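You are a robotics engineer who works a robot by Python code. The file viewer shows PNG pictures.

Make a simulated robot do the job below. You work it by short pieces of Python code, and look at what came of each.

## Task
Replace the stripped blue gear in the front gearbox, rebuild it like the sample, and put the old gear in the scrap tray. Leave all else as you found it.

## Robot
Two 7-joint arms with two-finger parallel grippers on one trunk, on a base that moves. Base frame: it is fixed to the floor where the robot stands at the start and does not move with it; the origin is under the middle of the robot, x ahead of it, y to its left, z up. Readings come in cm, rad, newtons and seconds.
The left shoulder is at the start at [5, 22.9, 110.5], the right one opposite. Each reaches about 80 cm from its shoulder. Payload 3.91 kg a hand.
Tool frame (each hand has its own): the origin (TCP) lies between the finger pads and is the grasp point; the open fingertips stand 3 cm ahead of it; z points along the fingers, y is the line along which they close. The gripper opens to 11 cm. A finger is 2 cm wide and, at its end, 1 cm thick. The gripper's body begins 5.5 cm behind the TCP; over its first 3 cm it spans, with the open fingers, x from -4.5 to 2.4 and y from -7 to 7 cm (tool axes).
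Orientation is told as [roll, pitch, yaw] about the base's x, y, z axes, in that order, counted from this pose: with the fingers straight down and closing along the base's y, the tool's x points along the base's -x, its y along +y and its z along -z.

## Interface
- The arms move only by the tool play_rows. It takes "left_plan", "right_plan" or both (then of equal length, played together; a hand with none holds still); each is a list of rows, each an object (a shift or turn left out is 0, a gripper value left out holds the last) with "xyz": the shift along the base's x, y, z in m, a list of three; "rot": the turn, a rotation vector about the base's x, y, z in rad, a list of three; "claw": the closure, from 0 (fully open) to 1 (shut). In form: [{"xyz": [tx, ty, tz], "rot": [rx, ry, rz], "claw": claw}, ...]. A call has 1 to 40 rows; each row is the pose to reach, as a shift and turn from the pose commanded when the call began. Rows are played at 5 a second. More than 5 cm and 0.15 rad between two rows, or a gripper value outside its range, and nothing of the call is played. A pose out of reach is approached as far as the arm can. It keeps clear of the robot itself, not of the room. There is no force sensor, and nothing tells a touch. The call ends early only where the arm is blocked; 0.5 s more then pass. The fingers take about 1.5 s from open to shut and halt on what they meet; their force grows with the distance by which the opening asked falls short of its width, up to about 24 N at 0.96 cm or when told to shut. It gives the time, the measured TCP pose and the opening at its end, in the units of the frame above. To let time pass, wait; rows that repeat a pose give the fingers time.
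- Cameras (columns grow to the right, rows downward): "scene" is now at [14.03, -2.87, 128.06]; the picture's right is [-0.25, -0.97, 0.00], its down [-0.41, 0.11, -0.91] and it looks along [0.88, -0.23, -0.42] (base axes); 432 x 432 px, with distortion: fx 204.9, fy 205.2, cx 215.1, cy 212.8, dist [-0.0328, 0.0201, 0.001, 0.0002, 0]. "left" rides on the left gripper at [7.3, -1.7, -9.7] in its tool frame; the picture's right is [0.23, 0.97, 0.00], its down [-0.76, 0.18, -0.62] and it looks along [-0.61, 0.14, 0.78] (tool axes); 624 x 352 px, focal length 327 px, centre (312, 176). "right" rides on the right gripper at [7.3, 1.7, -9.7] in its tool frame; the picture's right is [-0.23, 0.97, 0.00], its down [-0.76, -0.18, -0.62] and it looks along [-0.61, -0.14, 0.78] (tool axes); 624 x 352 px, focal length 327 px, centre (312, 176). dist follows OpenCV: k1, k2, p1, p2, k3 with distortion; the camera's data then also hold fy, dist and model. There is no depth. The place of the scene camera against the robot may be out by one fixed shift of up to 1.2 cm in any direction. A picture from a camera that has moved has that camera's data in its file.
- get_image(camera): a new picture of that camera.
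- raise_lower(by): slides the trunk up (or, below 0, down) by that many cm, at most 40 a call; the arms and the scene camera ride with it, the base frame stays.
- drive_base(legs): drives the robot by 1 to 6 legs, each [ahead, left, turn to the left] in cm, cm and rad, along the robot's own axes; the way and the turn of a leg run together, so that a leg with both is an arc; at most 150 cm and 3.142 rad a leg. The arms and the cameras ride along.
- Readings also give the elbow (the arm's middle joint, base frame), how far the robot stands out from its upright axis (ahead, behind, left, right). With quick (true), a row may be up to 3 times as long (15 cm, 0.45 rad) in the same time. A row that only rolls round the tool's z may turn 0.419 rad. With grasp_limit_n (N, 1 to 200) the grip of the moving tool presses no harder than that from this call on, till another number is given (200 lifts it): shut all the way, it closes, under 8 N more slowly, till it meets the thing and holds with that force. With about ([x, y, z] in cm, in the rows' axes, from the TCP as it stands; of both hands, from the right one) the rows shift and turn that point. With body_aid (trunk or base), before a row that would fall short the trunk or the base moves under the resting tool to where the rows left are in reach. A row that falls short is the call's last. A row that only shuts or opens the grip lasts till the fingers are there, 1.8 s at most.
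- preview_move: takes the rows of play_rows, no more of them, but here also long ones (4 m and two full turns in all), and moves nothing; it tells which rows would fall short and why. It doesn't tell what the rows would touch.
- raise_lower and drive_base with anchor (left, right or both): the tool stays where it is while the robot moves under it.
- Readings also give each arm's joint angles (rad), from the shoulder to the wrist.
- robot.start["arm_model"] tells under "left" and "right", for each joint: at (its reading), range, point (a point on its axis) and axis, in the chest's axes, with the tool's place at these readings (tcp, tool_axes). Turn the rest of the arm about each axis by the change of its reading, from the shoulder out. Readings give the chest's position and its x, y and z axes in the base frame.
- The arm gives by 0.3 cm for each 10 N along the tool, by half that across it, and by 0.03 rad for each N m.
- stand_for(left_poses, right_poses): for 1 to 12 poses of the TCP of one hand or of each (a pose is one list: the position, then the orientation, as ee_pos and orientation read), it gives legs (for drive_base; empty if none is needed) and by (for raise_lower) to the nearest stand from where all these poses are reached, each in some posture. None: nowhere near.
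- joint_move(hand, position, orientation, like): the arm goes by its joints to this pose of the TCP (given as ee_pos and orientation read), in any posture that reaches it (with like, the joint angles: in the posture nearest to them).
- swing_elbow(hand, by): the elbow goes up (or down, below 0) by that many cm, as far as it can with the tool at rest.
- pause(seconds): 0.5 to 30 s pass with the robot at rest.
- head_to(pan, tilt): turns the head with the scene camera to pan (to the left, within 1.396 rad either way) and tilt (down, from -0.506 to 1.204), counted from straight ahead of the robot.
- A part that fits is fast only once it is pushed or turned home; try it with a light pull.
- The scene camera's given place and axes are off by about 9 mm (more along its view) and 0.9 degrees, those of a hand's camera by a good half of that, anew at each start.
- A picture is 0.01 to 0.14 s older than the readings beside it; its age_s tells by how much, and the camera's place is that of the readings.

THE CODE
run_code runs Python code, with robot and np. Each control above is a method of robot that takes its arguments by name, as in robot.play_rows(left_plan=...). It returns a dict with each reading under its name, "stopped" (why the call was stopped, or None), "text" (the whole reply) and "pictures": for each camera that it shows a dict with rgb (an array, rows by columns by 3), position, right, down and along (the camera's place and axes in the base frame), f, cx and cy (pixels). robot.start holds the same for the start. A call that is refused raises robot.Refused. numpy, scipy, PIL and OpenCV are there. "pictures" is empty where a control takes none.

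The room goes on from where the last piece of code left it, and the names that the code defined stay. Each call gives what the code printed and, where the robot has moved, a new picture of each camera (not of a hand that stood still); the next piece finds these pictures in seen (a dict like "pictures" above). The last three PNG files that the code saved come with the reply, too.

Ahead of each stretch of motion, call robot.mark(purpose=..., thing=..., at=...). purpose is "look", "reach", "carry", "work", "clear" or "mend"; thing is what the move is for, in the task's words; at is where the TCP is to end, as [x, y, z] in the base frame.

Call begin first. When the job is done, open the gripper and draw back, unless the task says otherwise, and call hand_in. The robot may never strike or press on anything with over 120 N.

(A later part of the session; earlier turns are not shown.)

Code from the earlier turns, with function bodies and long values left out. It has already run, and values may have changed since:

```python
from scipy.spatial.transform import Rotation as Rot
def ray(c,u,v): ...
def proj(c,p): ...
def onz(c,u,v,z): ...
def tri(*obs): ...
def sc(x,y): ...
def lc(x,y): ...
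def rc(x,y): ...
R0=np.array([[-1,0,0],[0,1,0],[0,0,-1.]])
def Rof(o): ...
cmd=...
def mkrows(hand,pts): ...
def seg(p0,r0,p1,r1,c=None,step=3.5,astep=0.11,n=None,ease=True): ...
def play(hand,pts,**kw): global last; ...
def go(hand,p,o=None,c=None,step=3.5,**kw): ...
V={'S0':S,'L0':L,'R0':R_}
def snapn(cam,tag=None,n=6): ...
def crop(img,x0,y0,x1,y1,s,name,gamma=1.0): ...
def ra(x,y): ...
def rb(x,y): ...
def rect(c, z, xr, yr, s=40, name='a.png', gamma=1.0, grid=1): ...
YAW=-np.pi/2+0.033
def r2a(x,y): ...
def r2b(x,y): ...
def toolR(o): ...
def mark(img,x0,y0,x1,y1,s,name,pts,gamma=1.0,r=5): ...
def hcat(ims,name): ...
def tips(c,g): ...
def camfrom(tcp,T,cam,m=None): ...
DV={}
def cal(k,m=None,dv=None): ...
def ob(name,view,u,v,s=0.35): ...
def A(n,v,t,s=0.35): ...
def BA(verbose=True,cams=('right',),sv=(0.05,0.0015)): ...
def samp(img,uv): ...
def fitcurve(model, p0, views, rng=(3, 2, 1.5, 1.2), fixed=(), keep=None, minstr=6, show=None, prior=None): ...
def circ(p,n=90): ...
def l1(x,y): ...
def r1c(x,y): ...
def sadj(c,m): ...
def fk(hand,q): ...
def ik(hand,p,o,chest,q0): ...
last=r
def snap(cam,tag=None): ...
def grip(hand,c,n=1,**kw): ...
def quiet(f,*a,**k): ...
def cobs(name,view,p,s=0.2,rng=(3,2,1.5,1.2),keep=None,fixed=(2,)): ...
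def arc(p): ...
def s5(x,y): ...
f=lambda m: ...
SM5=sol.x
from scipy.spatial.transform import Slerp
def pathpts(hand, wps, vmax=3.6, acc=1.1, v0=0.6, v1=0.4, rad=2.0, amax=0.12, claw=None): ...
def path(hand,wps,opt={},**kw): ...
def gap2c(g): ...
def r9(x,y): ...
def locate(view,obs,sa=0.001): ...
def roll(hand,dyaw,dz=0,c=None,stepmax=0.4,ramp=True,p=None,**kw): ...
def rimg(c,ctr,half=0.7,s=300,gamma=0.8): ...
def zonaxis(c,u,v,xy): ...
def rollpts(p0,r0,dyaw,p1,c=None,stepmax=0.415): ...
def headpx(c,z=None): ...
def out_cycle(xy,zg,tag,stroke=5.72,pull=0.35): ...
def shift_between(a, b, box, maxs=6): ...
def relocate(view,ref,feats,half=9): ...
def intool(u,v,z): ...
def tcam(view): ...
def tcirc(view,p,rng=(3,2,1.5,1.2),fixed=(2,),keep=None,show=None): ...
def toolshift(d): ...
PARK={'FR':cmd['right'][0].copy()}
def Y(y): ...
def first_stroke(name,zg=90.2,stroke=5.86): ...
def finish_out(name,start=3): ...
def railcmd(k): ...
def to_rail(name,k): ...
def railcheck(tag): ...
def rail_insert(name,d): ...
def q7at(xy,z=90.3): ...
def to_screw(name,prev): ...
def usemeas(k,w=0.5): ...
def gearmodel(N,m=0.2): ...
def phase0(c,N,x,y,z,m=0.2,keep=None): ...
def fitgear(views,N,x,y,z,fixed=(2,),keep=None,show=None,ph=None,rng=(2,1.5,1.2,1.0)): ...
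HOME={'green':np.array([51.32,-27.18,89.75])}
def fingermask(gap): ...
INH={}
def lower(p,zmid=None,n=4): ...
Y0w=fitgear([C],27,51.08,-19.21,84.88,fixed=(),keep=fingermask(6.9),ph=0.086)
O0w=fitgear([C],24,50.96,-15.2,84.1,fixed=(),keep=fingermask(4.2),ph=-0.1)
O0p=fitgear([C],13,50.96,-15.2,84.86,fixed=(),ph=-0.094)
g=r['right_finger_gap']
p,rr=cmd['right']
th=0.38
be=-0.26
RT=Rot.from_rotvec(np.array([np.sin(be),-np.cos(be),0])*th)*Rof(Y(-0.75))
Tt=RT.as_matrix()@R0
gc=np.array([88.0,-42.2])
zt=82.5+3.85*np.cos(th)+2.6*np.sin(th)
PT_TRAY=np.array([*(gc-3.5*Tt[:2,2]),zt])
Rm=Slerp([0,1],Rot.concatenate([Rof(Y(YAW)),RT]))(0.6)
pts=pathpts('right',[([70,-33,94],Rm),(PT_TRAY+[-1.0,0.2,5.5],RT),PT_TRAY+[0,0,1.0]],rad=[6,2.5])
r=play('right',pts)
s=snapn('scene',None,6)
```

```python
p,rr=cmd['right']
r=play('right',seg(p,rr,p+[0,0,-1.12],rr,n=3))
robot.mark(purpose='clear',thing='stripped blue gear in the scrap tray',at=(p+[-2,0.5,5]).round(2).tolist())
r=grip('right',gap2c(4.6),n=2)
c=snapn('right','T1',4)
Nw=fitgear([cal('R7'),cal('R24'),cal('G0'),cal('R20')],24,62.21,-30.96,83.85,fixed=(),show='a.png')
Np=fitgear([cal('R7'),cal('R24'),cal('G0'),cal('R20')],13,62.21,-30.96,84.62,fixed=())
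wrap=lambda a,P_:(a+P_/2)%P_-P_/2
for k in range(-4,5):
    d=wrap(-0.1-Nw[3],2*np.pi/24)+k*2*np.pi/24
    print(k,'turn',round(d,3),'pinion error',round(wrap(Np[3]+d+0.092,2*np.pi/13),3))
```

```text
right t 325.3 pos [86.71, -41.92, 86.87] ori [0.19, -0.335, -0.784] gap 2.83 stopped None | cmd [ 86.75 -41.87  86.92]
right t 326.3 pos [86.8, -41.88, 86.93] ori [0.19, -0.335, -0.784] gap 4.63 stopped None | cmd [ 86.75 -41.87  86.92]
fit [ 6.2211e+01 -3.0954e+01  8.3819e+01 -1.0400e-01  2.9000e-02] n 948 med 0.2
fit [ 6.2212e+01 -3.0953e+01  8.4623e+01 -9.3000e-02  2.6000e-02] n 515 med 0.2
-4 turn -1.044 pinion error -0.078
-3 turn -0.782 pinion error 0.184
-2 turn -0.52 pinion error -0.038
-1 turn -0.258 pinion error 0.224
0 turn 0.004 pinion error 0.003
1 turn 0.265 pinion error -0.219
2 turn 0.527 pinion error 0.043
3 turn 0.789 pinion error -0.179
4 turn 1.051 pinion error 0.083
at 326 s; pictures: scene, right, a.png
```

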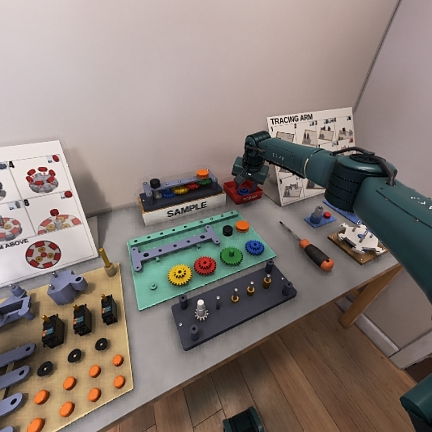

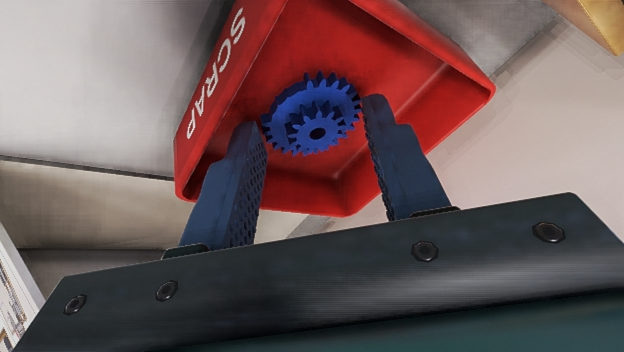

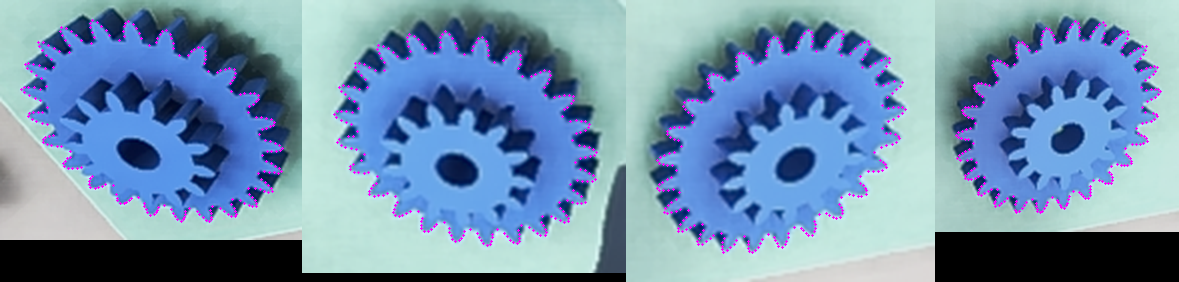

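```python
p,rr=cmd['right']; Tt=rr.as_matrix()@R0
robot.mark(purpose='reach',thing='new blue gear',at=[62.2,-30.95,86.2])
r=path('right',[p-Tt[:,2]*6,([62.2,-30.86,92.5],Y(YAW)),[62.2,-30.86,89.3]],rad=[3,2.0],claw=lambda f:gap2c(4.6 if f<0.2 else 6.4))
c=snapn('right','N0',8); usemeas('N0'); C=cal('N0')
a=fitgear([tcam('N0')],24,0,0,5.5,fixed=(),keep=fingermask(6.4),show='a.png')
s=snapn('scene',None,6); crop(s['rgb'],205,160,285,215,12,'b.png')
```

```text
right t 329.4 pos [62.2, -30.99, 89.42] ori [-0.002, -0.007, -1.535] gap 6.43 stopped None | cmd [ 62.2  -30.86  89.3 ]
fit [-0.127 -0.009  5.621 -0.124  0.028] n 239 med 0.19
at 329 s; pictures: scene, right, a.png, b.png
```

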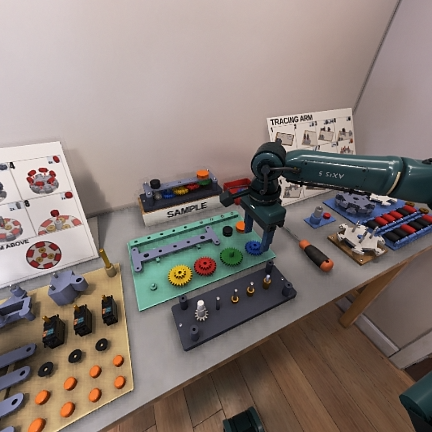

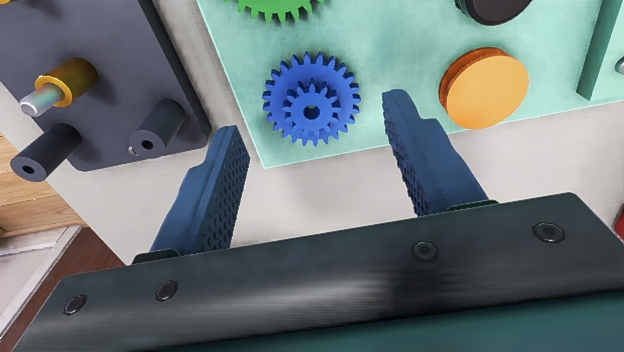

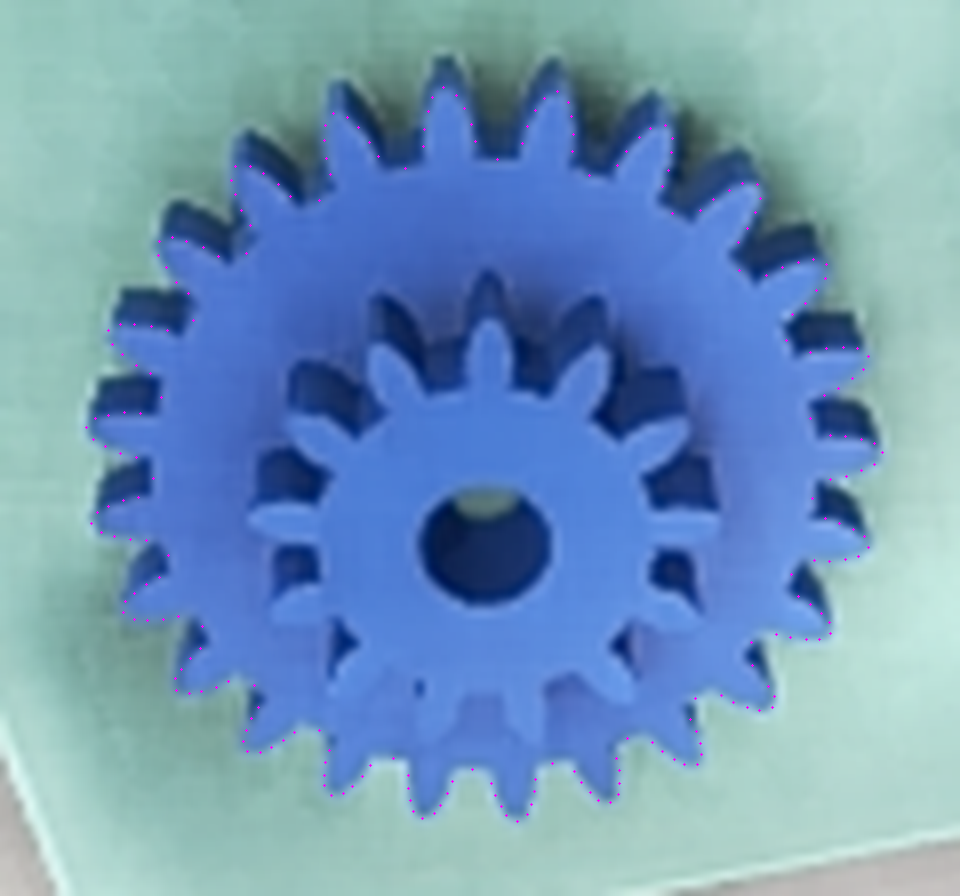

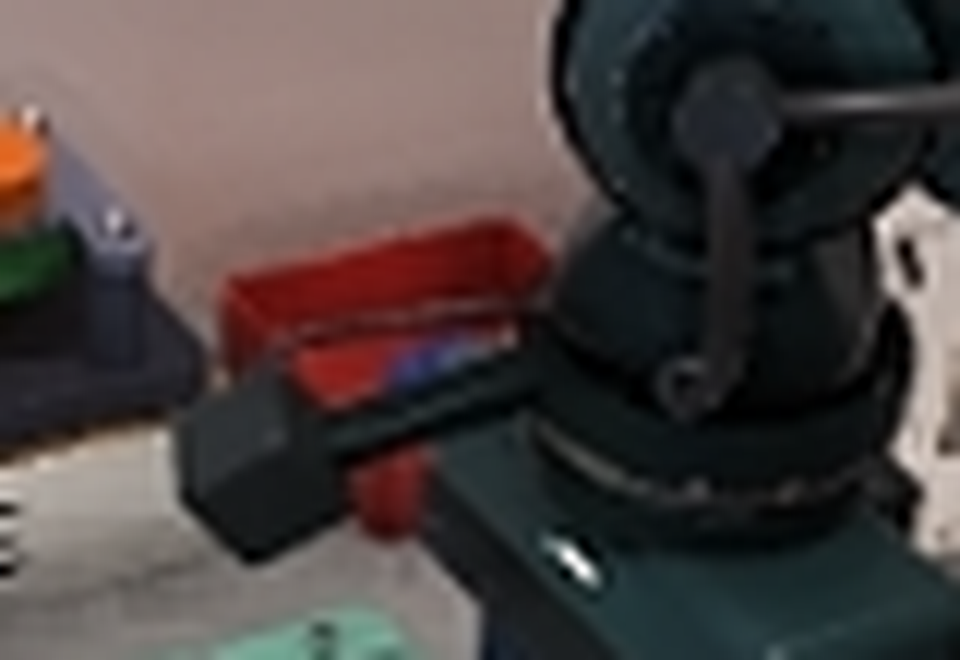

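```python
p=cmd['right'][0]+toolshift([-0.11,-0.01]); p[2]=86.15
r=path('right',[p],vmax=1.3,claw=gap2c(6.4))
robot.mark(purpose='carry',thing='new blue gear to its shaft',at=[50.95,-15.12,86.45])
r=grip('right',1.0,grasp_limit_n=15); c=snapn('right','N1',6); g=r['right_finger_gap']
a=fitgear([tcam('N1')],24,0,0,2.45,fixed=(),keep=fingermask(g))
p,rr=cmd['right']
tgt=HOME['blue']-toolshift(a[:2])
r=path('right',[p+[0,0,6.3],[tgt[0]+2.5,tgt[1]-1.5,92.8],[tgt[0],tgt[1],92.3],[tgt[0],tgt[1],90.95]],rad=[2,1.5,0.7],v0=0.3)
c=snapn('right','N2',8); usemeas('N2')
INH['blue']=fitgear([tcam('N2')],24,0,0,2.45,fixed=(),keep=fingermask(g))
fitgear([tcam('N2')],13,0,0,1.65,fixed=())
crop(c['rgb'],220,0,420,230,4,'a.png')
```

```text
right t 330.6 pos [62.36, -30.96, 86.26] ori [-0.002, -0.007, -1.535] gap 6.43 stopped None | cmd [ 62.19 -30.97  86.15]
right t 331.6 pos [62.33, -30.97, 86.25] ori [-0.002, -0.007, -1.535] gap 5.06 stopped None | cmd [ 62.19 -30.97  86.15]
fit [ 1.100e-02  1.000e-03  2.428e+00 -1.240e-01  3.100e-02] n 205 med 0.11
right t 334.2 pos [50.92, -15.33, 90.97] ori [0.003, -0.003, -1.535] gap 5.06 stopped None | cmd [ 50.95 -15.13  90.95]
fit [ 0.013 -0.     2.42  -0.124  0.03 ] n 204 med 0.11
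fit [-0.021 -0.008  1.668 -0.234  0.025] n 123 med 0.12
at 334 s; pictures: scene, right, a.png
```

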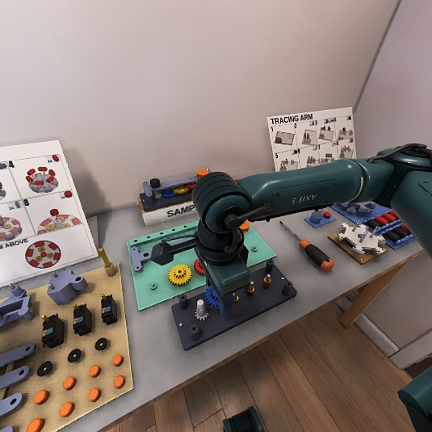

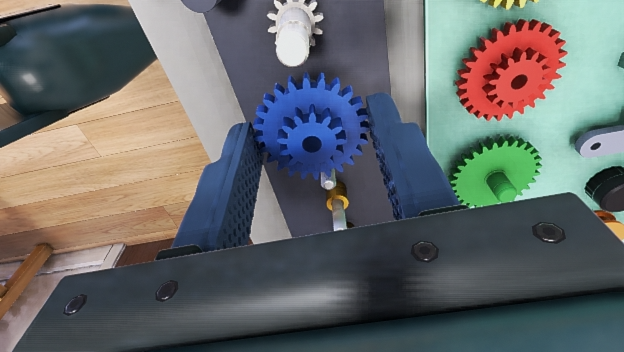

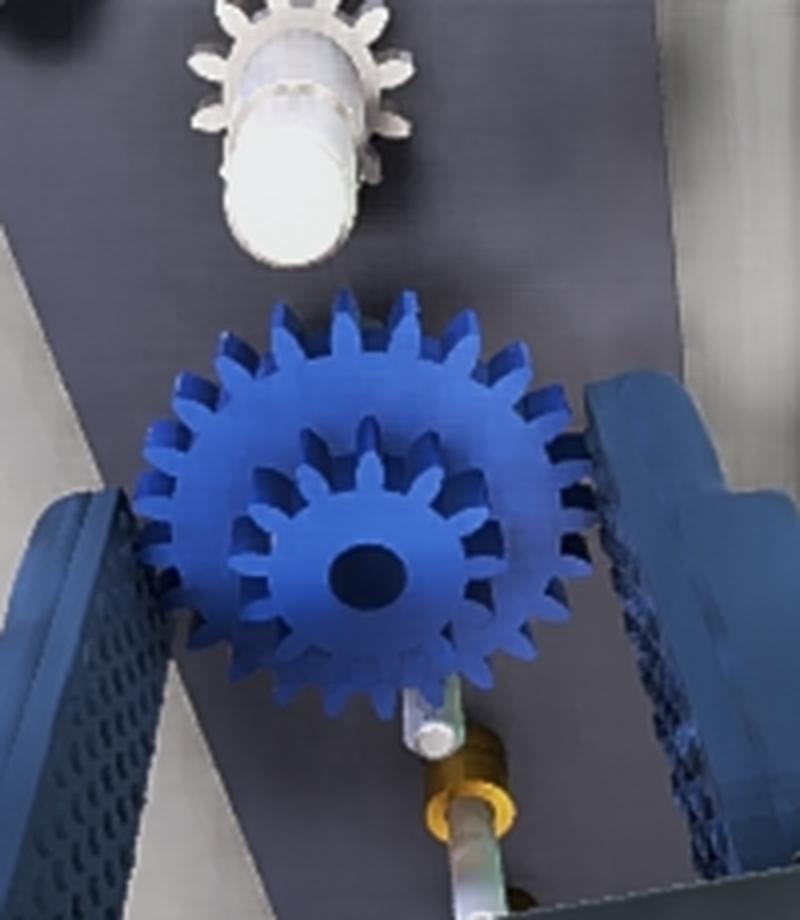

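```python
def feat_at(ref,uvz): return [onz(cal(ref),u,v,z) for u,v,z in uvz]
def intoolw(view,p):
    c=cal(view); return c['T'].T@(np.array(p)-c['tcp'])
def reloc(view,ref,uvz,half=9,maxs=8):
    cr=cal(ref); obs=[]; DV.pop(view,None); cv_=cal(view)
    for u,v,z in uvz:
        p=onz(cr,u,v,z); pr=proj(cv_,p)[0]
        # warp the reference patch (as a level plane at z) into this view, then match
        x,y=np.round(pr).astype(int); us,vs=np.meshgrid(np.arange(x-half,x+half)+.5,np.arange(y-half,y+half)+.5)
        D=cv_['along']+((us-312)/327.3)[...,None]*cv_['right']+((vs-176)/327.3)[...,None]*cv_['down']
        W=cv_['position']+D*((z-cv_['position'][2])/D[...,2])[...,None]
        patch=samp(cr['rgb'],proj(cr,W.reshape(-1,3))).reshape(2*half,2*half,3).clip(0,255).astype(np.uint8)
        if x-half<0 or y-half<0 or x+half>624: continue
        A_=V[view]['rgb'].copy(); A_[y-half:y+half,x-half:x+half]=patch
        d,q=shift_between(A_,V[view]['rgb'],(x-half,y-half,x+half,y+half),maxs)
        print('  ',(u,v),d.round(2),round(q,2),end='')
        if q>0.75: obs.append((p,pr+d))
    print(); DV[view]=locate(view,obs); return cal(view)
F0=[(274,24,84.2),(314,26,84.2),(292,60,88.3),(327.5,186.5,87.35),(519,82,84.6),(560,45,83.82),(465,85,83.82),(597,148,83.7),(337,203,84.9)]
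C=reloc('N2','O0',F0)
tip=onz(cal('O0'),311.75,122.75,87.35); print('tip',tip.round(3),'gear axis O0',O0p[:2])
print('tip in tool',intoolw('N2',tip).round(3),' seat in tool',intoolw('N2',[*O0w[:3]]).round(3))
K=fitgear([C],12,50.85,-11.55,84.2,fixed=(2,),ph=0.032,keep=lambda i,X,uv:(np.abs(X[:,0]-50.85)>0.85)|(X[:,1]>-11.6))
```

```text
(274, 24) [1.83 1.67] 0.98   (314, 26) [1.67 1.83] 0.97   (292, 60) [2.5  2.17] 0.99   (327.5, 186.5) [1.17 0.83] 0.93   (519, 82) [0.5  1.67] 0.99   (560, 45) [0.67 1.83] 0.99   (465, 85) [1.  1.5] 0.98   (597, 148) [0.17 1.17] 0.99   (337, 203) [1.   0.67] 0.94
N2 offset [-0.062  0.102  0.021 -0.     0.     0.001] cost 1.6
tip [ 50.944 -15.138  87.35 ] gear axis O0 [ 50.94025363 -15.17703104]
tip in tool [-0.     0.062  3.632]  seat in tool [-0.009  0.05   6.921]
fit [ 5.0843e+01 -1.1529e+01  8.4200e+01  3.1000e-02  2.5000e-02] n 63 med 0.19
at 334 s; pictures: none, as the robot has not moved
```

```python
p=cmd['right'][0]+toolshift([0.0,0.06]); p[2]=89.85
r=lower(p,zmid=90.7,n=3)
c=snapn('right','N3',6); usemeas('N3')
fitgear([tcam('N3')],24,0,0,2.42,fixed=(),keep=fingermask(g))
C=reloc('N3','O0',F0); print('tip in tool',intoolw('N3',tip).round(3),' seat in tool',intoolw('N3',[*O0w[:3]]).round(3))
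crop(c['rgb'],240,0,390,200,4,'a.png')
```

```text
right t 335.5 pos [51.01, -15.16, 89.96] ori [0.003, -0.003, -1.535] gap 5.06 stopped None | cmd [ 51.01 -15.13  89.85]
fit [ 0.012 -0.     2.422 -0.124  0.029] n 203 med 0.11
   (274, 24) [0.33 0.17] 0.98   (314, 26) [0.5  0.17] 0.95   (292, 60) [1.33 0.5 ] 0.98   (327.5, 186.5) [0.17 0.  ] 0.96   (519, 82) [-0.17  0.67] 0.99   (560, 45) [-0.17  0.67] 0.99   (465, 85) [0.  0.5] 0.97   (597, 148) [-0.33  0.5 ] 0.99   (337, 203) [0. 0.] 0.96
N3 offset [-0.018  0.027  0.021 -0.    -0.     0.001] cost 4.3
tip in tool [-0.01  -0.056  2.576]  seat in tool [-0.02  -0.068  5.865]
at 335 s; pictures: scene, right, a.png
```

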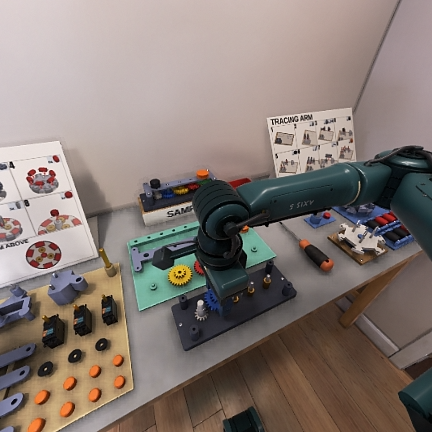

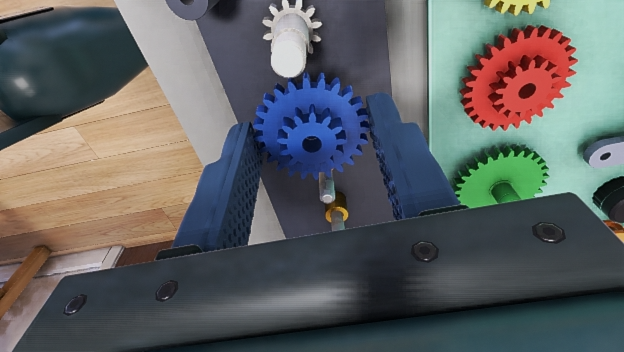

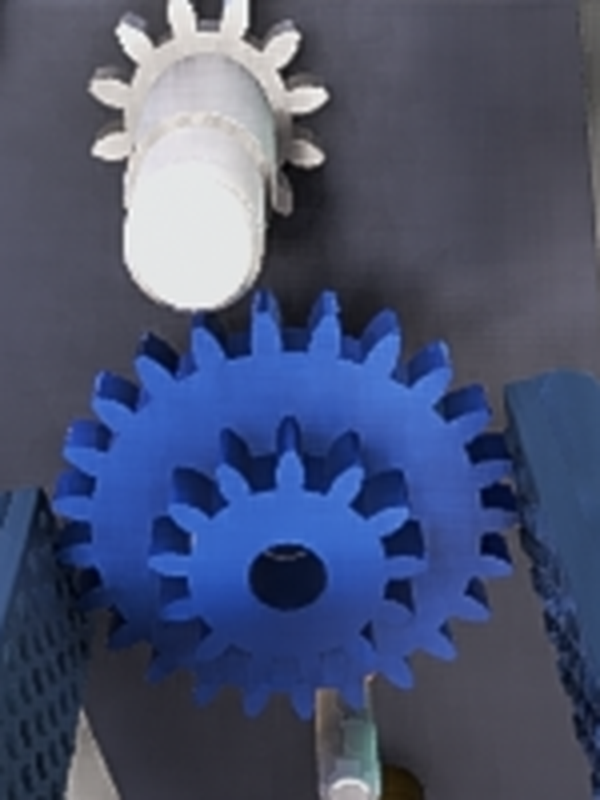

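```python
p0,rr=cmd['right']; p=p0+toolshift([-0.01,-0.045]); pa=np.array([p[0],p[1],87.4]); pb=np.array([p[0],p[1],86.38])
r=play('right',seg(p0,rr,pa,rr,n=5,ease=False)+seg(pa,rr,pb,rr,n=4,ease=False))
c=snapn('right','N4',6); usemeas('N4')
a=fitgear([tcam('N4')],24,0,0,2.42,fixed=(),keep=fingermask(g))
C=reloc('N4','O0',F0); print('seat in tool',intoolw('N4',[*O0w[:3]]).round(3))
crop(c['rgb'],220,0,400,200,4,'a.png')
```

```text
right t 337.5 pos [50.95, -15.25, 86.48] ori [0.003, -0.003, -1.535] gap 5.06 stopped None | cmd [ 50.96 -15.14  86.38]
fit [1.40e-02 1.00e-03 2.42e+00 1.38e-01 2.80e-02] n 170 med 0.12
   (274, 24) [0.67 0.17] 0.97   (314, 26) [0.33 0.5 ] 0.96   (292, 60) [0.83 1.17] 0.96   (327.5, 186.5) [ 8. -3.] 0.28   (519, 82) [-0.5  1. ] 0.99   (465, 85) [-0.33  0.67] 0.96   (337, 203) [-8.   -6.17] 0.43
N4 offset [-0.007  0.034  0.016 -0.001  0.     0.001] cost 3.9
seat in tool [ 0.012 -0.014  2.386]
at 338 s; pictures: scene, right, a.png
```

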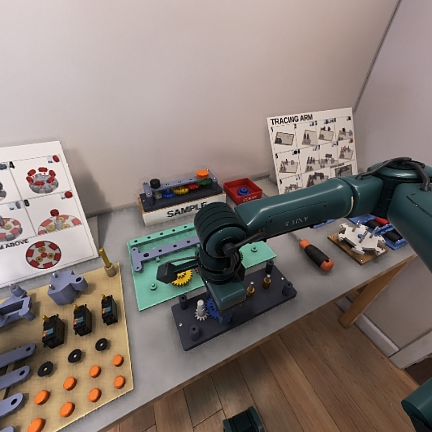

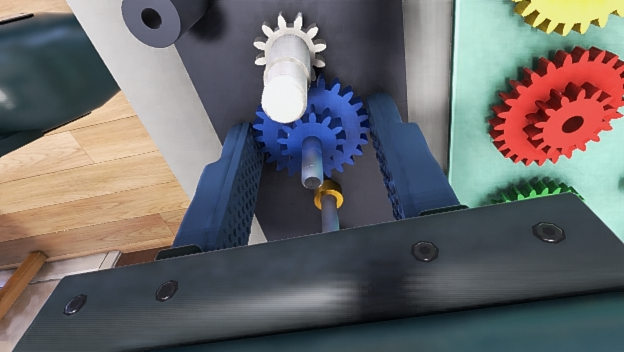

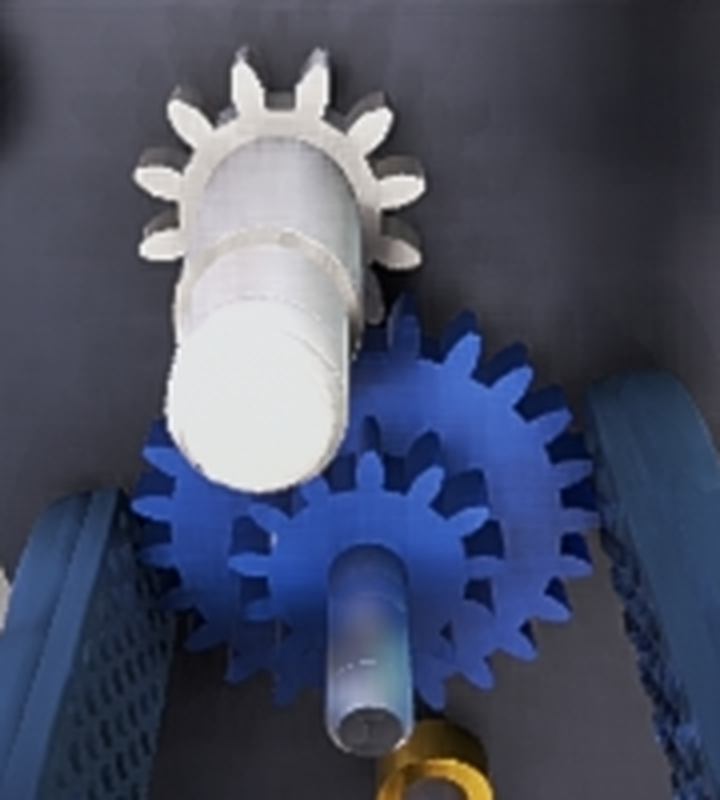

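```python
p,rr=cmd['right']
robot.mark(purpose='work',thing='press the new blue gear home',at=(p+[0,0,-0.2]).round(2).tolist())
r=play('right',[(p+[0,0,-0.2],rr,None)]*2)
robot.mark(purpose='clear',thing='new blue gear',at=(p+[0,0,6]).round(2).tolist())
r=play('right',[(p+[0,0,0.05],rr,gap2c(6.9))]); c=snapn('right','N5',6); usemeas('N5')
C=reloc('N5','O0',F0[:3]+F0[4:7])
Bw=fitgear([C],24,50.95,-15.16,84.06,fixed=(),keep=lambda i,X,uv:fingermask(6.9)(i,X,uv)&~((uv[:,0]<312)&(uv[:,1]<125)),ph=-0.1)
Bp=fitgear([C],13,50.95,-15.16,84.81,fixed=(),keep=lambda i,X,uv:~((uv[:,0]<312)&(uv[:,1]<125)),ph=-0.09)
robot.mark(purpose='reach',thing='yellow gear',at=PARK['yellow'].round(2).tolist())
q=PARK['yellow']
r=path('right',[p+[0,0,6.3],[q[0],q[1],92.3],[q[0],q[1],q[2]+0.05]],rad=[1.5,2.2],claw=gap2c(6.9))
c=snapn('right','Y7',6)
a=fitgear([tcam('Y7')],27,0,0,2.31,fixed=(),keep=fingermask(6.9))
```

```text
right t 338.0 pos [50.95, -15.25, 86.48] ori [0.003, -0.003, -1.535] gap 5.06 stopped None | cmd [ 50.96 -15.14  86.18]
right t 338.7 pos [50.94, -15.25, 86.47] ori [0.003, -0.003, -1.535] gap 6.83 stopped None | cmd [ 50.96 -15.14  86.43]
   (274, 24) [0.67 0.67] 0.98   (314, 26) [0.67 1.  ] 0.95   (292, 60) [1.17 2.17] 0.93   (519, 82) [0.33 1.33] 0.99   (465, 85) [0.17 1.17] 0.96
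N5 offset [-0.015  0.041 -0.026 -0.001 -0.     0.001] cost 4.3
fit [ 5.0956e+01 -1.5143e+01  8.4026e+01 -1.0100e-01  2.7000e-02] n 178 med 0.11
fit [ 5.0956e+01 -1.5158e+01  8.4804e+01 -9.1000e-02  2.3000e-02] n 102 med 0.17
right t 341.1 pos [61.54, -10.02, 86.23] ori [0.003, -0.003, -1.535] gap 6.83 stopped None | cmd [ 61.63 -10.07  86.13]
fit [-0.075  0.039  2.358 -0.112  0.025] n 270 med 0.1
at 341 s; pictures: scene, right
```

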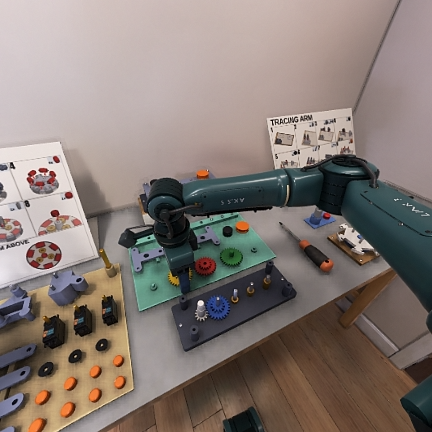

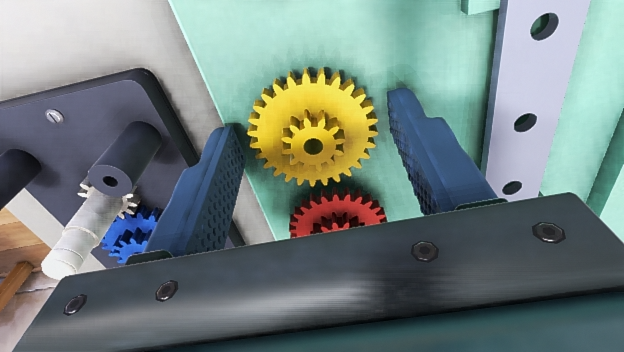

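```python
robot.mark(purpose='carry',thing='yellow gear to its shaft',at=HOME['yellow'].tolist())
r=grip('right',1.0,grasp_limit_n=15); c=snapn('right','Y8',6); g=r['right_finger_gap']
a=fitgear([tcam('Y8')],27,0,0,2.35,fixed=(),keep=fingermask(g))
p,rr=cmd['right']
tgt=np.array([51.08,-19.16,0])-toolshift(a[:2])
r=path('right',[p+[0,0,6.5],[tgt[0]+2.5,tgt[1]+2,92.8],[tgt[0],tgt[1],92.2],[tgt[0],tgt[1],90.85]],rad=[2,1.5,0.7],v0=0.3)
c=snapn('right','Y9',8); usemeas('Y9')
INH['yellow']=fitgear([tcam('Y9')],27,0,0,2.35,fixed=(),keep=fingermask(g))
FY=[(288,35,87.35),(245,15,84.06),(335,15,84.06),(326,186,87.35),(338,215,85.7),(515,140,86.3),(480,100,83.82),(500,45,83.82),(611,90,83.7)]
C=reloc('Y9','Y0',FY)
tipY=onz(cal('Y0'),310.25,124.5,87.35); print('tip',tipY.round(3),Y0w[:3])
print('tip in tool',intoolw('Y9',tipY).round(3),' seat in tool',intoolw('Y9',Y0w[:3]).round(3))
Bp=fitgear([C],13,50.96,-15.2,84.83,keep=lambda i,X,uv:X[:,1]>-16.2,ph=-0.09)
Yw=fitgear([C],27,*(C['tcp']+C['T']@INH['yellow'][:3]),keep=fingermask(g),ph=0.085)
crop(c['rgb'],220,0,420,230,4,'a.png')
```

```text
right t 342.1 pos [61.53, -10.02, 86.21] ori [0.003, -0.003, -1.535] gap 5.67 stopped None | cmd [ 61.63 -10.07  86.13]
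fit [-0.075  0.005  2.327 -0.112  0.025] n 233 med 0.1
right t 344.6 pos [50.97, -19.23, 90.9] ori [0.003, -0.003, -1.535] gap 5.67 stopped None | cmd [ 51.07 -19.09  90.85]
fit [-0.069  0.006  2.318 -0.113  0.028] n 230 med 0.1
   (288, 35) [-1.67 -1.17] 0.84   (245, 15) [-0.83 -1.  ] 0.95   (335, 15) [-0.83 -1.17] 0.97   (326, 186) [-1.   -0.83] 0.81   (338, 215) [-0.33 -0.67] 0.94   (515, 140) [-0.67 -0.67] 0.99   (480, 100) [-0.67 -0.83] 0.99   (500, 45) [-0.67 -1.  ] 0.98   (611, 90) [-0.17 -1.17] 0.99
Y9 offset [ 0.041 -0.052  0.013 -0.     0.001 -0.001] cost 3.1
tip [ 51.079 -19.213  87.35 ] [ 51.08704874 -19.19837659  84.88870972]
tip in tool [0.007 0.008 3.538]  seat in tool [0.028 0.011 5.999]
fit [ 5.0982e+01 -1.5224e+01  8.4830e+01 -9.1000e-02  3.1000e-02] n 59 med 0.11
fit [ 5.1077e+01 -1.9285e+01  8.8570e+01  8.9000e-02  2.7000e-02] n 230 med 0.1
at 345 s; pictures: scene, right, a.png
```

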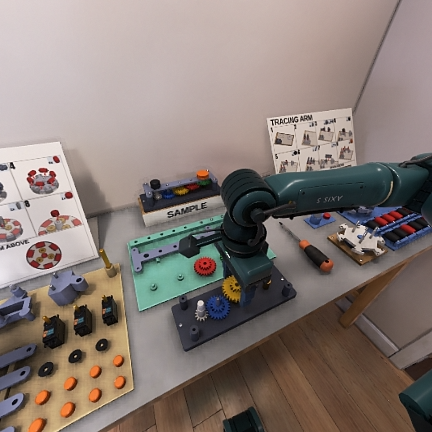

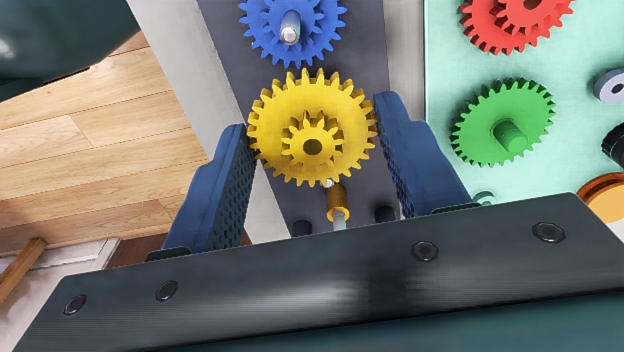

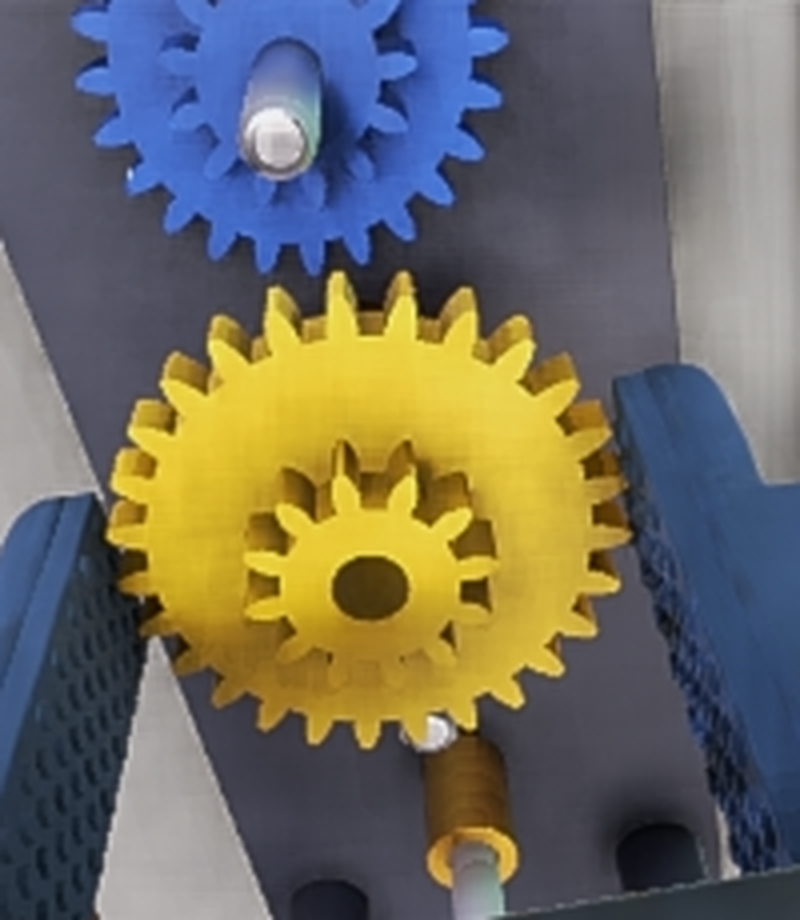

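```python
def seat(d,z1,zmesh,zseat):
    p=cmd['right'][0]+toolshift(d); p[2]=z1
    r=lower(p,zmid=cmd['right'][0][2]-0.25,n=3)
    if r['stopped'] or r['right_ee_pos'][2]-z1>0.3: print('held up'); return False
    rr=cmd['right'][1]; pa=np.array([p[0],p[1],zmesh]); pb=np.array([p[0],p[1],zseat])
    pts=(seg(p,rr,pa,rr,n=max(1,int((z1-zmesh)/0.45)),ease=False) if z1>zmesh+0.05 else [])
    r=play('right',pts+seg(pa if pts else p,rr,pb,rr,n=4,ease=False)); return True
ok=seat([0.07,0.0],89.8,88.1,87.08)
c=snapn('right','Y10',6); usemeas('Y10')
a=fitgear([tcam('Y10')],27,0,0,2.32,fixed=(),keep=fingermask(g))
C=reloc('Y10','Y0',FY); print('seat in tool',intoolw('Y10',Y0w[:3]).round(3))
hcat([mark(V[k]['rgb'],220,0,410,210,3,None,[]) for k in('Y2','Y10')],'a.png')
```

```text
right t 345.7 pos [51.07, -19.09, 89.81] ori [0.003, -0.003, -1.535] gap 5.67 stopped None | cmd [ 51.07 -19.02  89.8 ]
right t 347.5 pos [51.07, -19.07, 87.76] ori [0.005, -0.005, -1.535] gap 5.67 stopped None | cmd [ 51.07 -19.02  87.08]
fit [-1.920e-01 -1.000e-03  2.516e+00 -1.100e-01  3.100e-02] n 211 med 0.45
   (288, 35) [0.33 0.5 ] 0.81   (245, 15) [ 0.17 -0.5 ] 0.96   (335, 15) [-1.  -1.5] 0.96   (326, 186) [-1.   -6.17] 0.9   (338, 215) [-8. -8.] 0.29   (515, 140) [-3.67 -6.  ] 0.97   (480, 100) [-2.   -3.17] 0.98   (500, 45) [-2.5 -3. ] 0.98
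Y10 offset [ 0.003  0.051  0.301 -0.004  0.001 -0.005] cost 97.7
seat in tool [-0.182 -0.004  2.834]
at 348 s; pictures: scene, right, a.png
```

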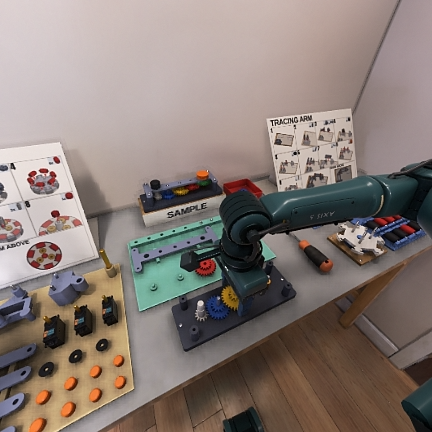

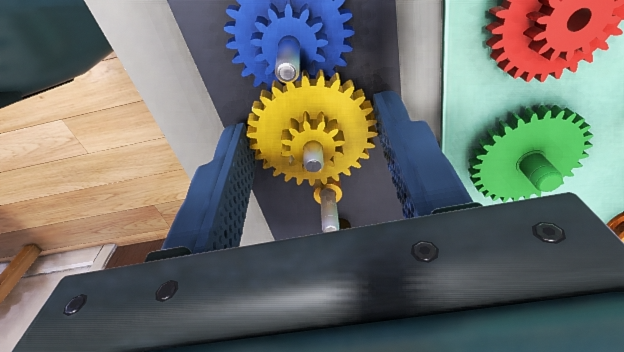

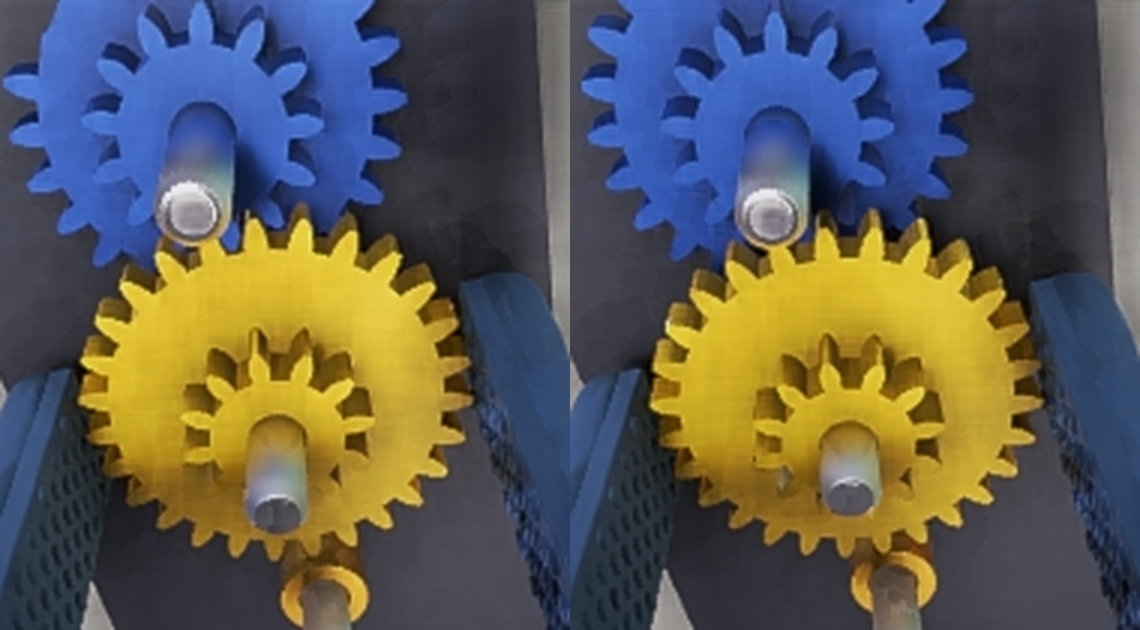

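```python
p,rr=cmd['right']
robot.mark(purpose='mend',thing='yellow gear, held up on the blue pinion',at=[p[0],p[1]-0.08,88.2])
r=play('right',seg(p,rr,[p[0],p[1]-0.08,88.2],rr,n=3))
c=snapn('right','Y11',8); usemeas('Y11')
def gear6(N):
    gm=gearmodel(N)
    def model(p):
        X,T=gm([0,0,0,p[3],p[4]]); Rm=Rot.from_rotvec([p[5],p[6],0]).as_matrix()
        return X@Rm.T+np.array(p[:3]),T@Rm.T
    return model
for k in('Y9','Y10','Y11'):
    print(k); fitcurve(gear6(27),[-0.07,0,2.32,-0.112,0.027,0,0],[tcam(k)],keep=fingermask(g),rng=(3,2,1.5,1.2))
    fitgear([tcam(k)],13,3.95,0,V[k]['meas'][2]-84.83,fixed=(),keep=lambda i,X,uv:(X[:,0]>3.2),rng=(3,2,1.5,1.2))
hcat([mark(V[k]['rgb'],250,30,350,110,6,None,[]) for k in('Y2','Y11')],'a.png')
```

```text
right t 348.5 pos [51.09, -19.14, 88.26] ori [0.003, -0.003, -1.535] gap 5.67 stopped None | cmd [ 51.07 -19.1   88.2 ]
Y9
fit [-0.06   0.008  2.303 -0.112  0.028  0.     0.004] n 231 med 0.11
fit [4.002 0.045 6.052 0.247 0.03 ] n 50 med 0.12
Y10
fit [-0.088  0.009  2.297 -0.112  0.027  0.004  0.054] n 229 med 0.1
fit [ 3.877 -0.058  3.333 -0.045  0.025] n 56 med 0.49
Y11
fit [-0.088  0.009  2.292 -0.112  0.028  0.003  0.061] n 226 med 0.1
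fit [3.933 0.006 3.453 0.247 0.027] n 77 med 0.1
at 349 s; pictures: scene, right, a.png
```

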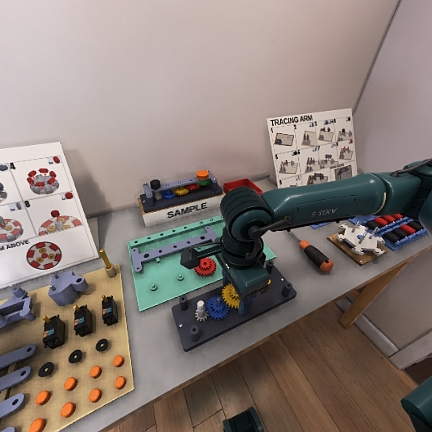

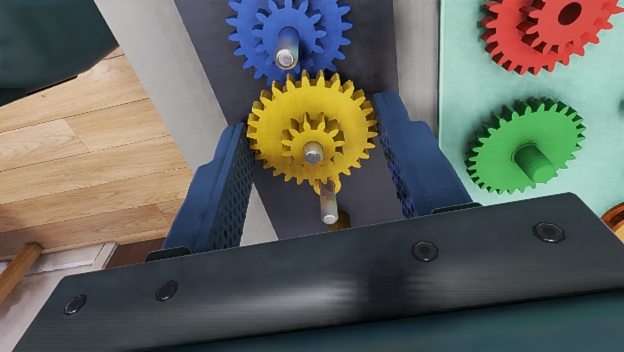

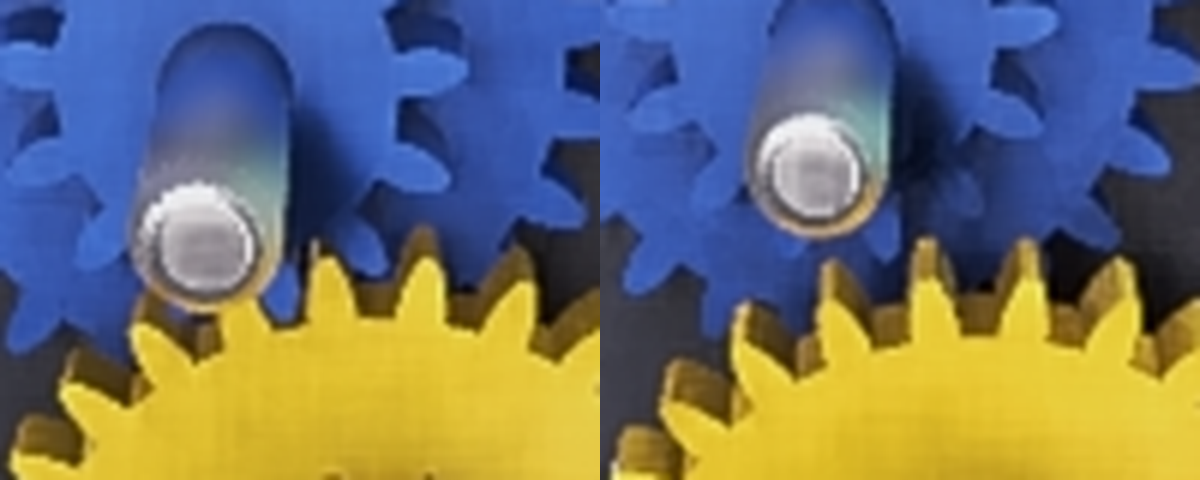

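```python
p,rr=cmd['right']; T=rr.as_matrix()@R0; gl=np.array([-0.088,0.009,2.292]); G=p+T@gl
r2=Rot.from_rotvec(-0.058*T[:,1])*rr; T2=r2.as_matrix()@R0; p2=G-T2@gl+[0,-0.02,0]
pts=seg(p,rr,p2,r2,n=3)+seg(p2,r2,p2+[0,0,-0.7],r2,n=4,ease=False)
r=play('right',pts)
c=snapn('right','Y12',8); usemeas('Y12')
a=fitcurve(gear6(27),[-0.07,0,2.32,-0.112,0.027,0,0.06],[tcam('Y12')],keep=fingermask(g),rng=(3,2,1.5,1.2))
C=reloc('Y12','Y0',FY[:3]+FY[5:8]); print('gear in world',(C['tcp']+C['T']@a[:3]).round(3),'normal',(C['T']@Rot.from_rotvec([a[5],a[6],0]).as_matrix()[:,2]).round(3))
hcat([mark(V[k]['rgb'],250,30,350,110,6,None,[]) for k in('Y2','Y12')],'a.png')
```

```text
right t 350.3 pos [51.07, -19.06, 87.55] ori [0.004, -0.06, -1.536] gap 5.67 stopped None | cmd [ 51.07 -18.98  87.49]
fit [-0.091  0.008  2.295 -0.112  0.027  0.003  0.062] n 229 med 0.1
   (288, 35) [-1.17 -1.67] 0.8   (245, 15) [-0.83 -0.67] 0.96   (335, 15) [-0.83 -0.67] 0.97   (515, 140) [-1.5 -3.5] 0.98   (480, 100) [-0.17 -0.67] 0.97   (500, 45) [ 0. -1.] 0.97
Y12 offset [ 0.016 -0.025  0.063 -0.    -0.    -0.002] cost 39.1
gear in world [ 51.109 -19.275  85.298] normal [ 0.001  0.002 -1.   ]
at 350 s; pictures: scene, right, a.png
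```

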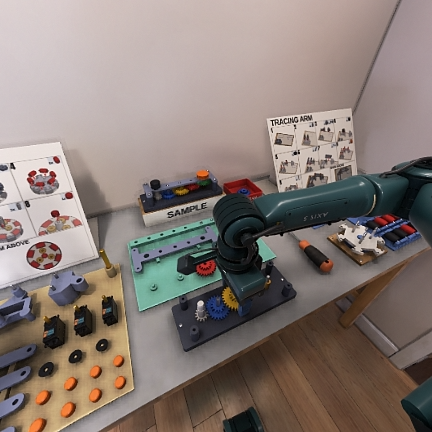

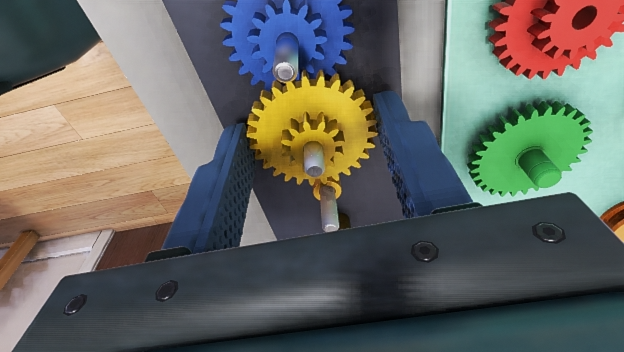

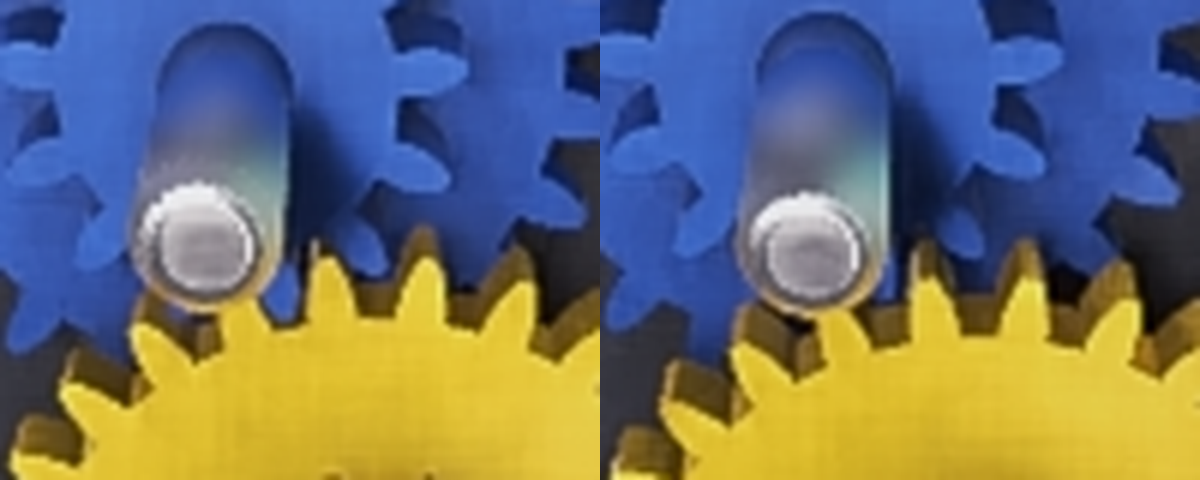

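```python
p,rr=cmd['right']
robot.mark(purpose='work',thing='seat the yellow gear',at=(p+[0,0,-0.5]).round(2).tolist())
r=play('right',seg(p,rr,p+[0,0,-0.52],rr,n=3,ease=False))
c=snapn('right','Y13',8); usemeas('Y13')
a=fitcurve(gear6(27),[-0.07,0,2.32,-0.112,0.027,0,0.06],[tcam('Y13')],keep=fingermask(g),rng=(3,2,1.5,1.2))
C=reloc('Y13','Y0',FY[:3]+FY[6:8]); print('gear in world',(C['tcp']+C['T']@a[:3]).round(3),'normal',(C['T']@Rot.from_rotvec([a[5],a[6],0]).as_matrix()[:,2]).round(3))
hcat([mark(V[k]['rgb'],250,30,350,110,6,None,[]) for k in('Y2','Y13')],'a.png')
```

```text
right t 351.1 pos [51.1, -18.95, 87.19] ori [0.004, -0.06, -1.536] gap 5.67 stopped None | cmd [ 51.07 -18.98  86.97]
fit [-0.094  0.008  2.3   -0.112  0.027  0.004  0.062] n 223 med 0.1
   (288, 35) [-0.83 -4.67] 0.7   (245, 15) [-0.17 -2.83] 0.96   (335, 15) [-0.33 -2.67] 0.98   (480, 100) [ 0.   -2.33] 0.96   (500, 45) [ 0.17 -2.83] 0.96
Y13 offset [-0.013 -0.083  0.063 -0.    -0.    -0.001] cost 0.8
gear in world [ 51.095 -19.281  84.853] normal [ 0.     0.002 -1.   ]
at 351 s; pictures: scene, right, a.png
```

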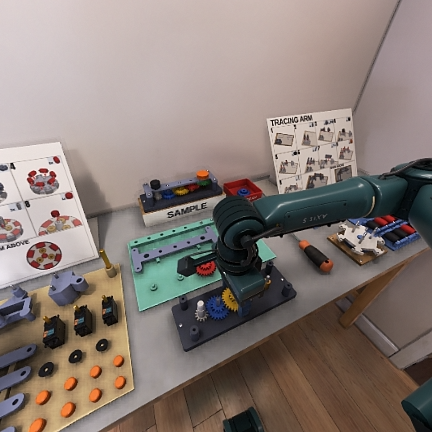

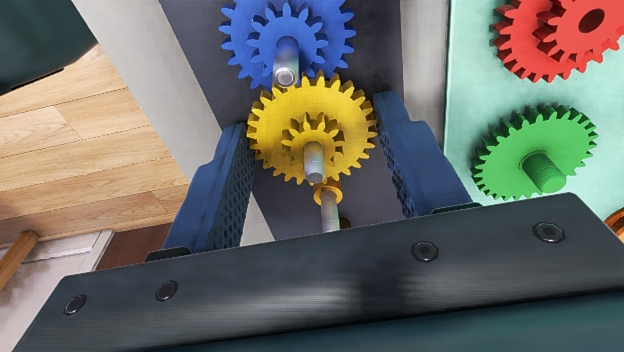

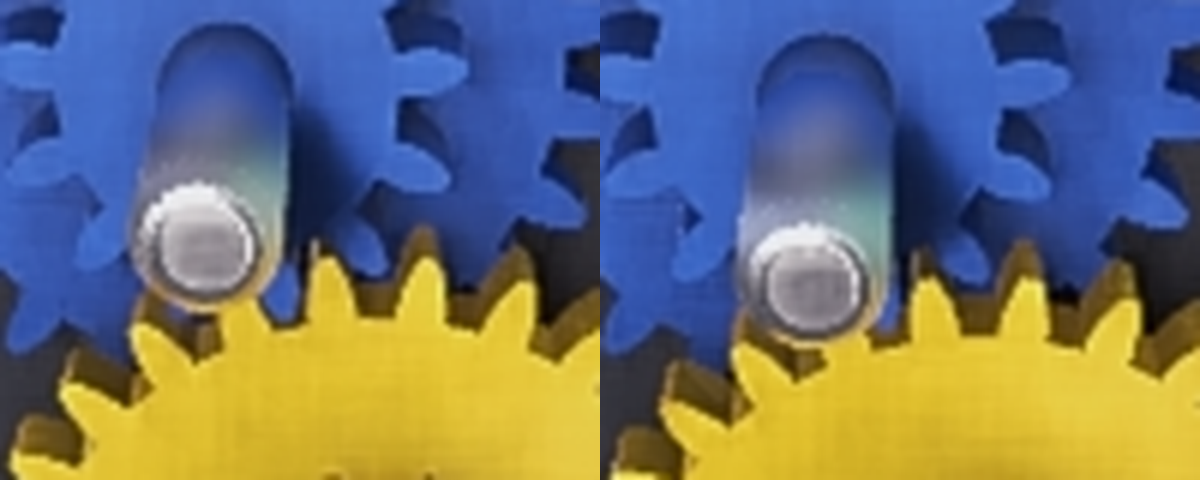

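```python
p,rr=cmd['right']
robot.mark(purpose='clear',thing='yellow gear',at=(p+[0,0,5]).round(2).tolist())
r=play('right',[(p+[0,0.03,0.1],rr,gap2c(6.9))]); c=snapn('right','Y14',6); usemeas('Y14')
C=reloc('Y14','Y0',FY[:3]+FY[6:8])
a=fitcurve(gear6(27),[51.09,-19.25,84.86,0.085,0.027,0,0],[C],keep=fingermask(6.9),rng=(3,2,1.5,1.2))
q=PARK['red']
robot.mark(purpose='reach',thing='red gear',at=q.round(2).tolist())
r=path('right',[p+[0,0,5.3],([q[0],q[1],92.0],Y(YAW)),[q[0],q[1],q[2]]],rad=[1.5,2.2],claw=gap2c(6.8))
c=snapn('right','D7',6)
a=fitgear([tcam('D7')],26,0,0,2.35,fixed=(),keep=fingermask(6.8))
```

```text
right t 351.9 pos [51.09, -18.95, 87.14] ori [0.004, -0.06, -1.536] gap 6.86 stopped None | cmd [ 51.07 -18.95  87.07]
   (288, 35) [-0.67 -3.83] 0.73   (245, 15) [-0.5 -2.5] 0.95   (335, 15) [ 0.  -2.5] 0.98   (480, 100) [ 1.   -1.83] 0.96   (500, 45) [ 1.33 -2.5 ] 0.97
Y14 offset [-0.019 -0.099 -0.011 -0.    -0.    -0.001] cost 0.7
fit [ 5.1090e+01 -1.9287e+01  8.4841e+01  8.8000e-02  2.6000e-02 -1.0000e-03
 -1.0000e-03] n 266 med 0.1
right t 354.2 pos [61.89, -16.56, 86.1] ori [0.0, -0.006, -1.537] gap 6.86 stopped None | cmd [ 61.8  -16.48  86.15]
fit [-0.028 -0.051  2.432 -0.117  0.031] n 259 med 0.2
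at 354 s; pictures: scene, right
```

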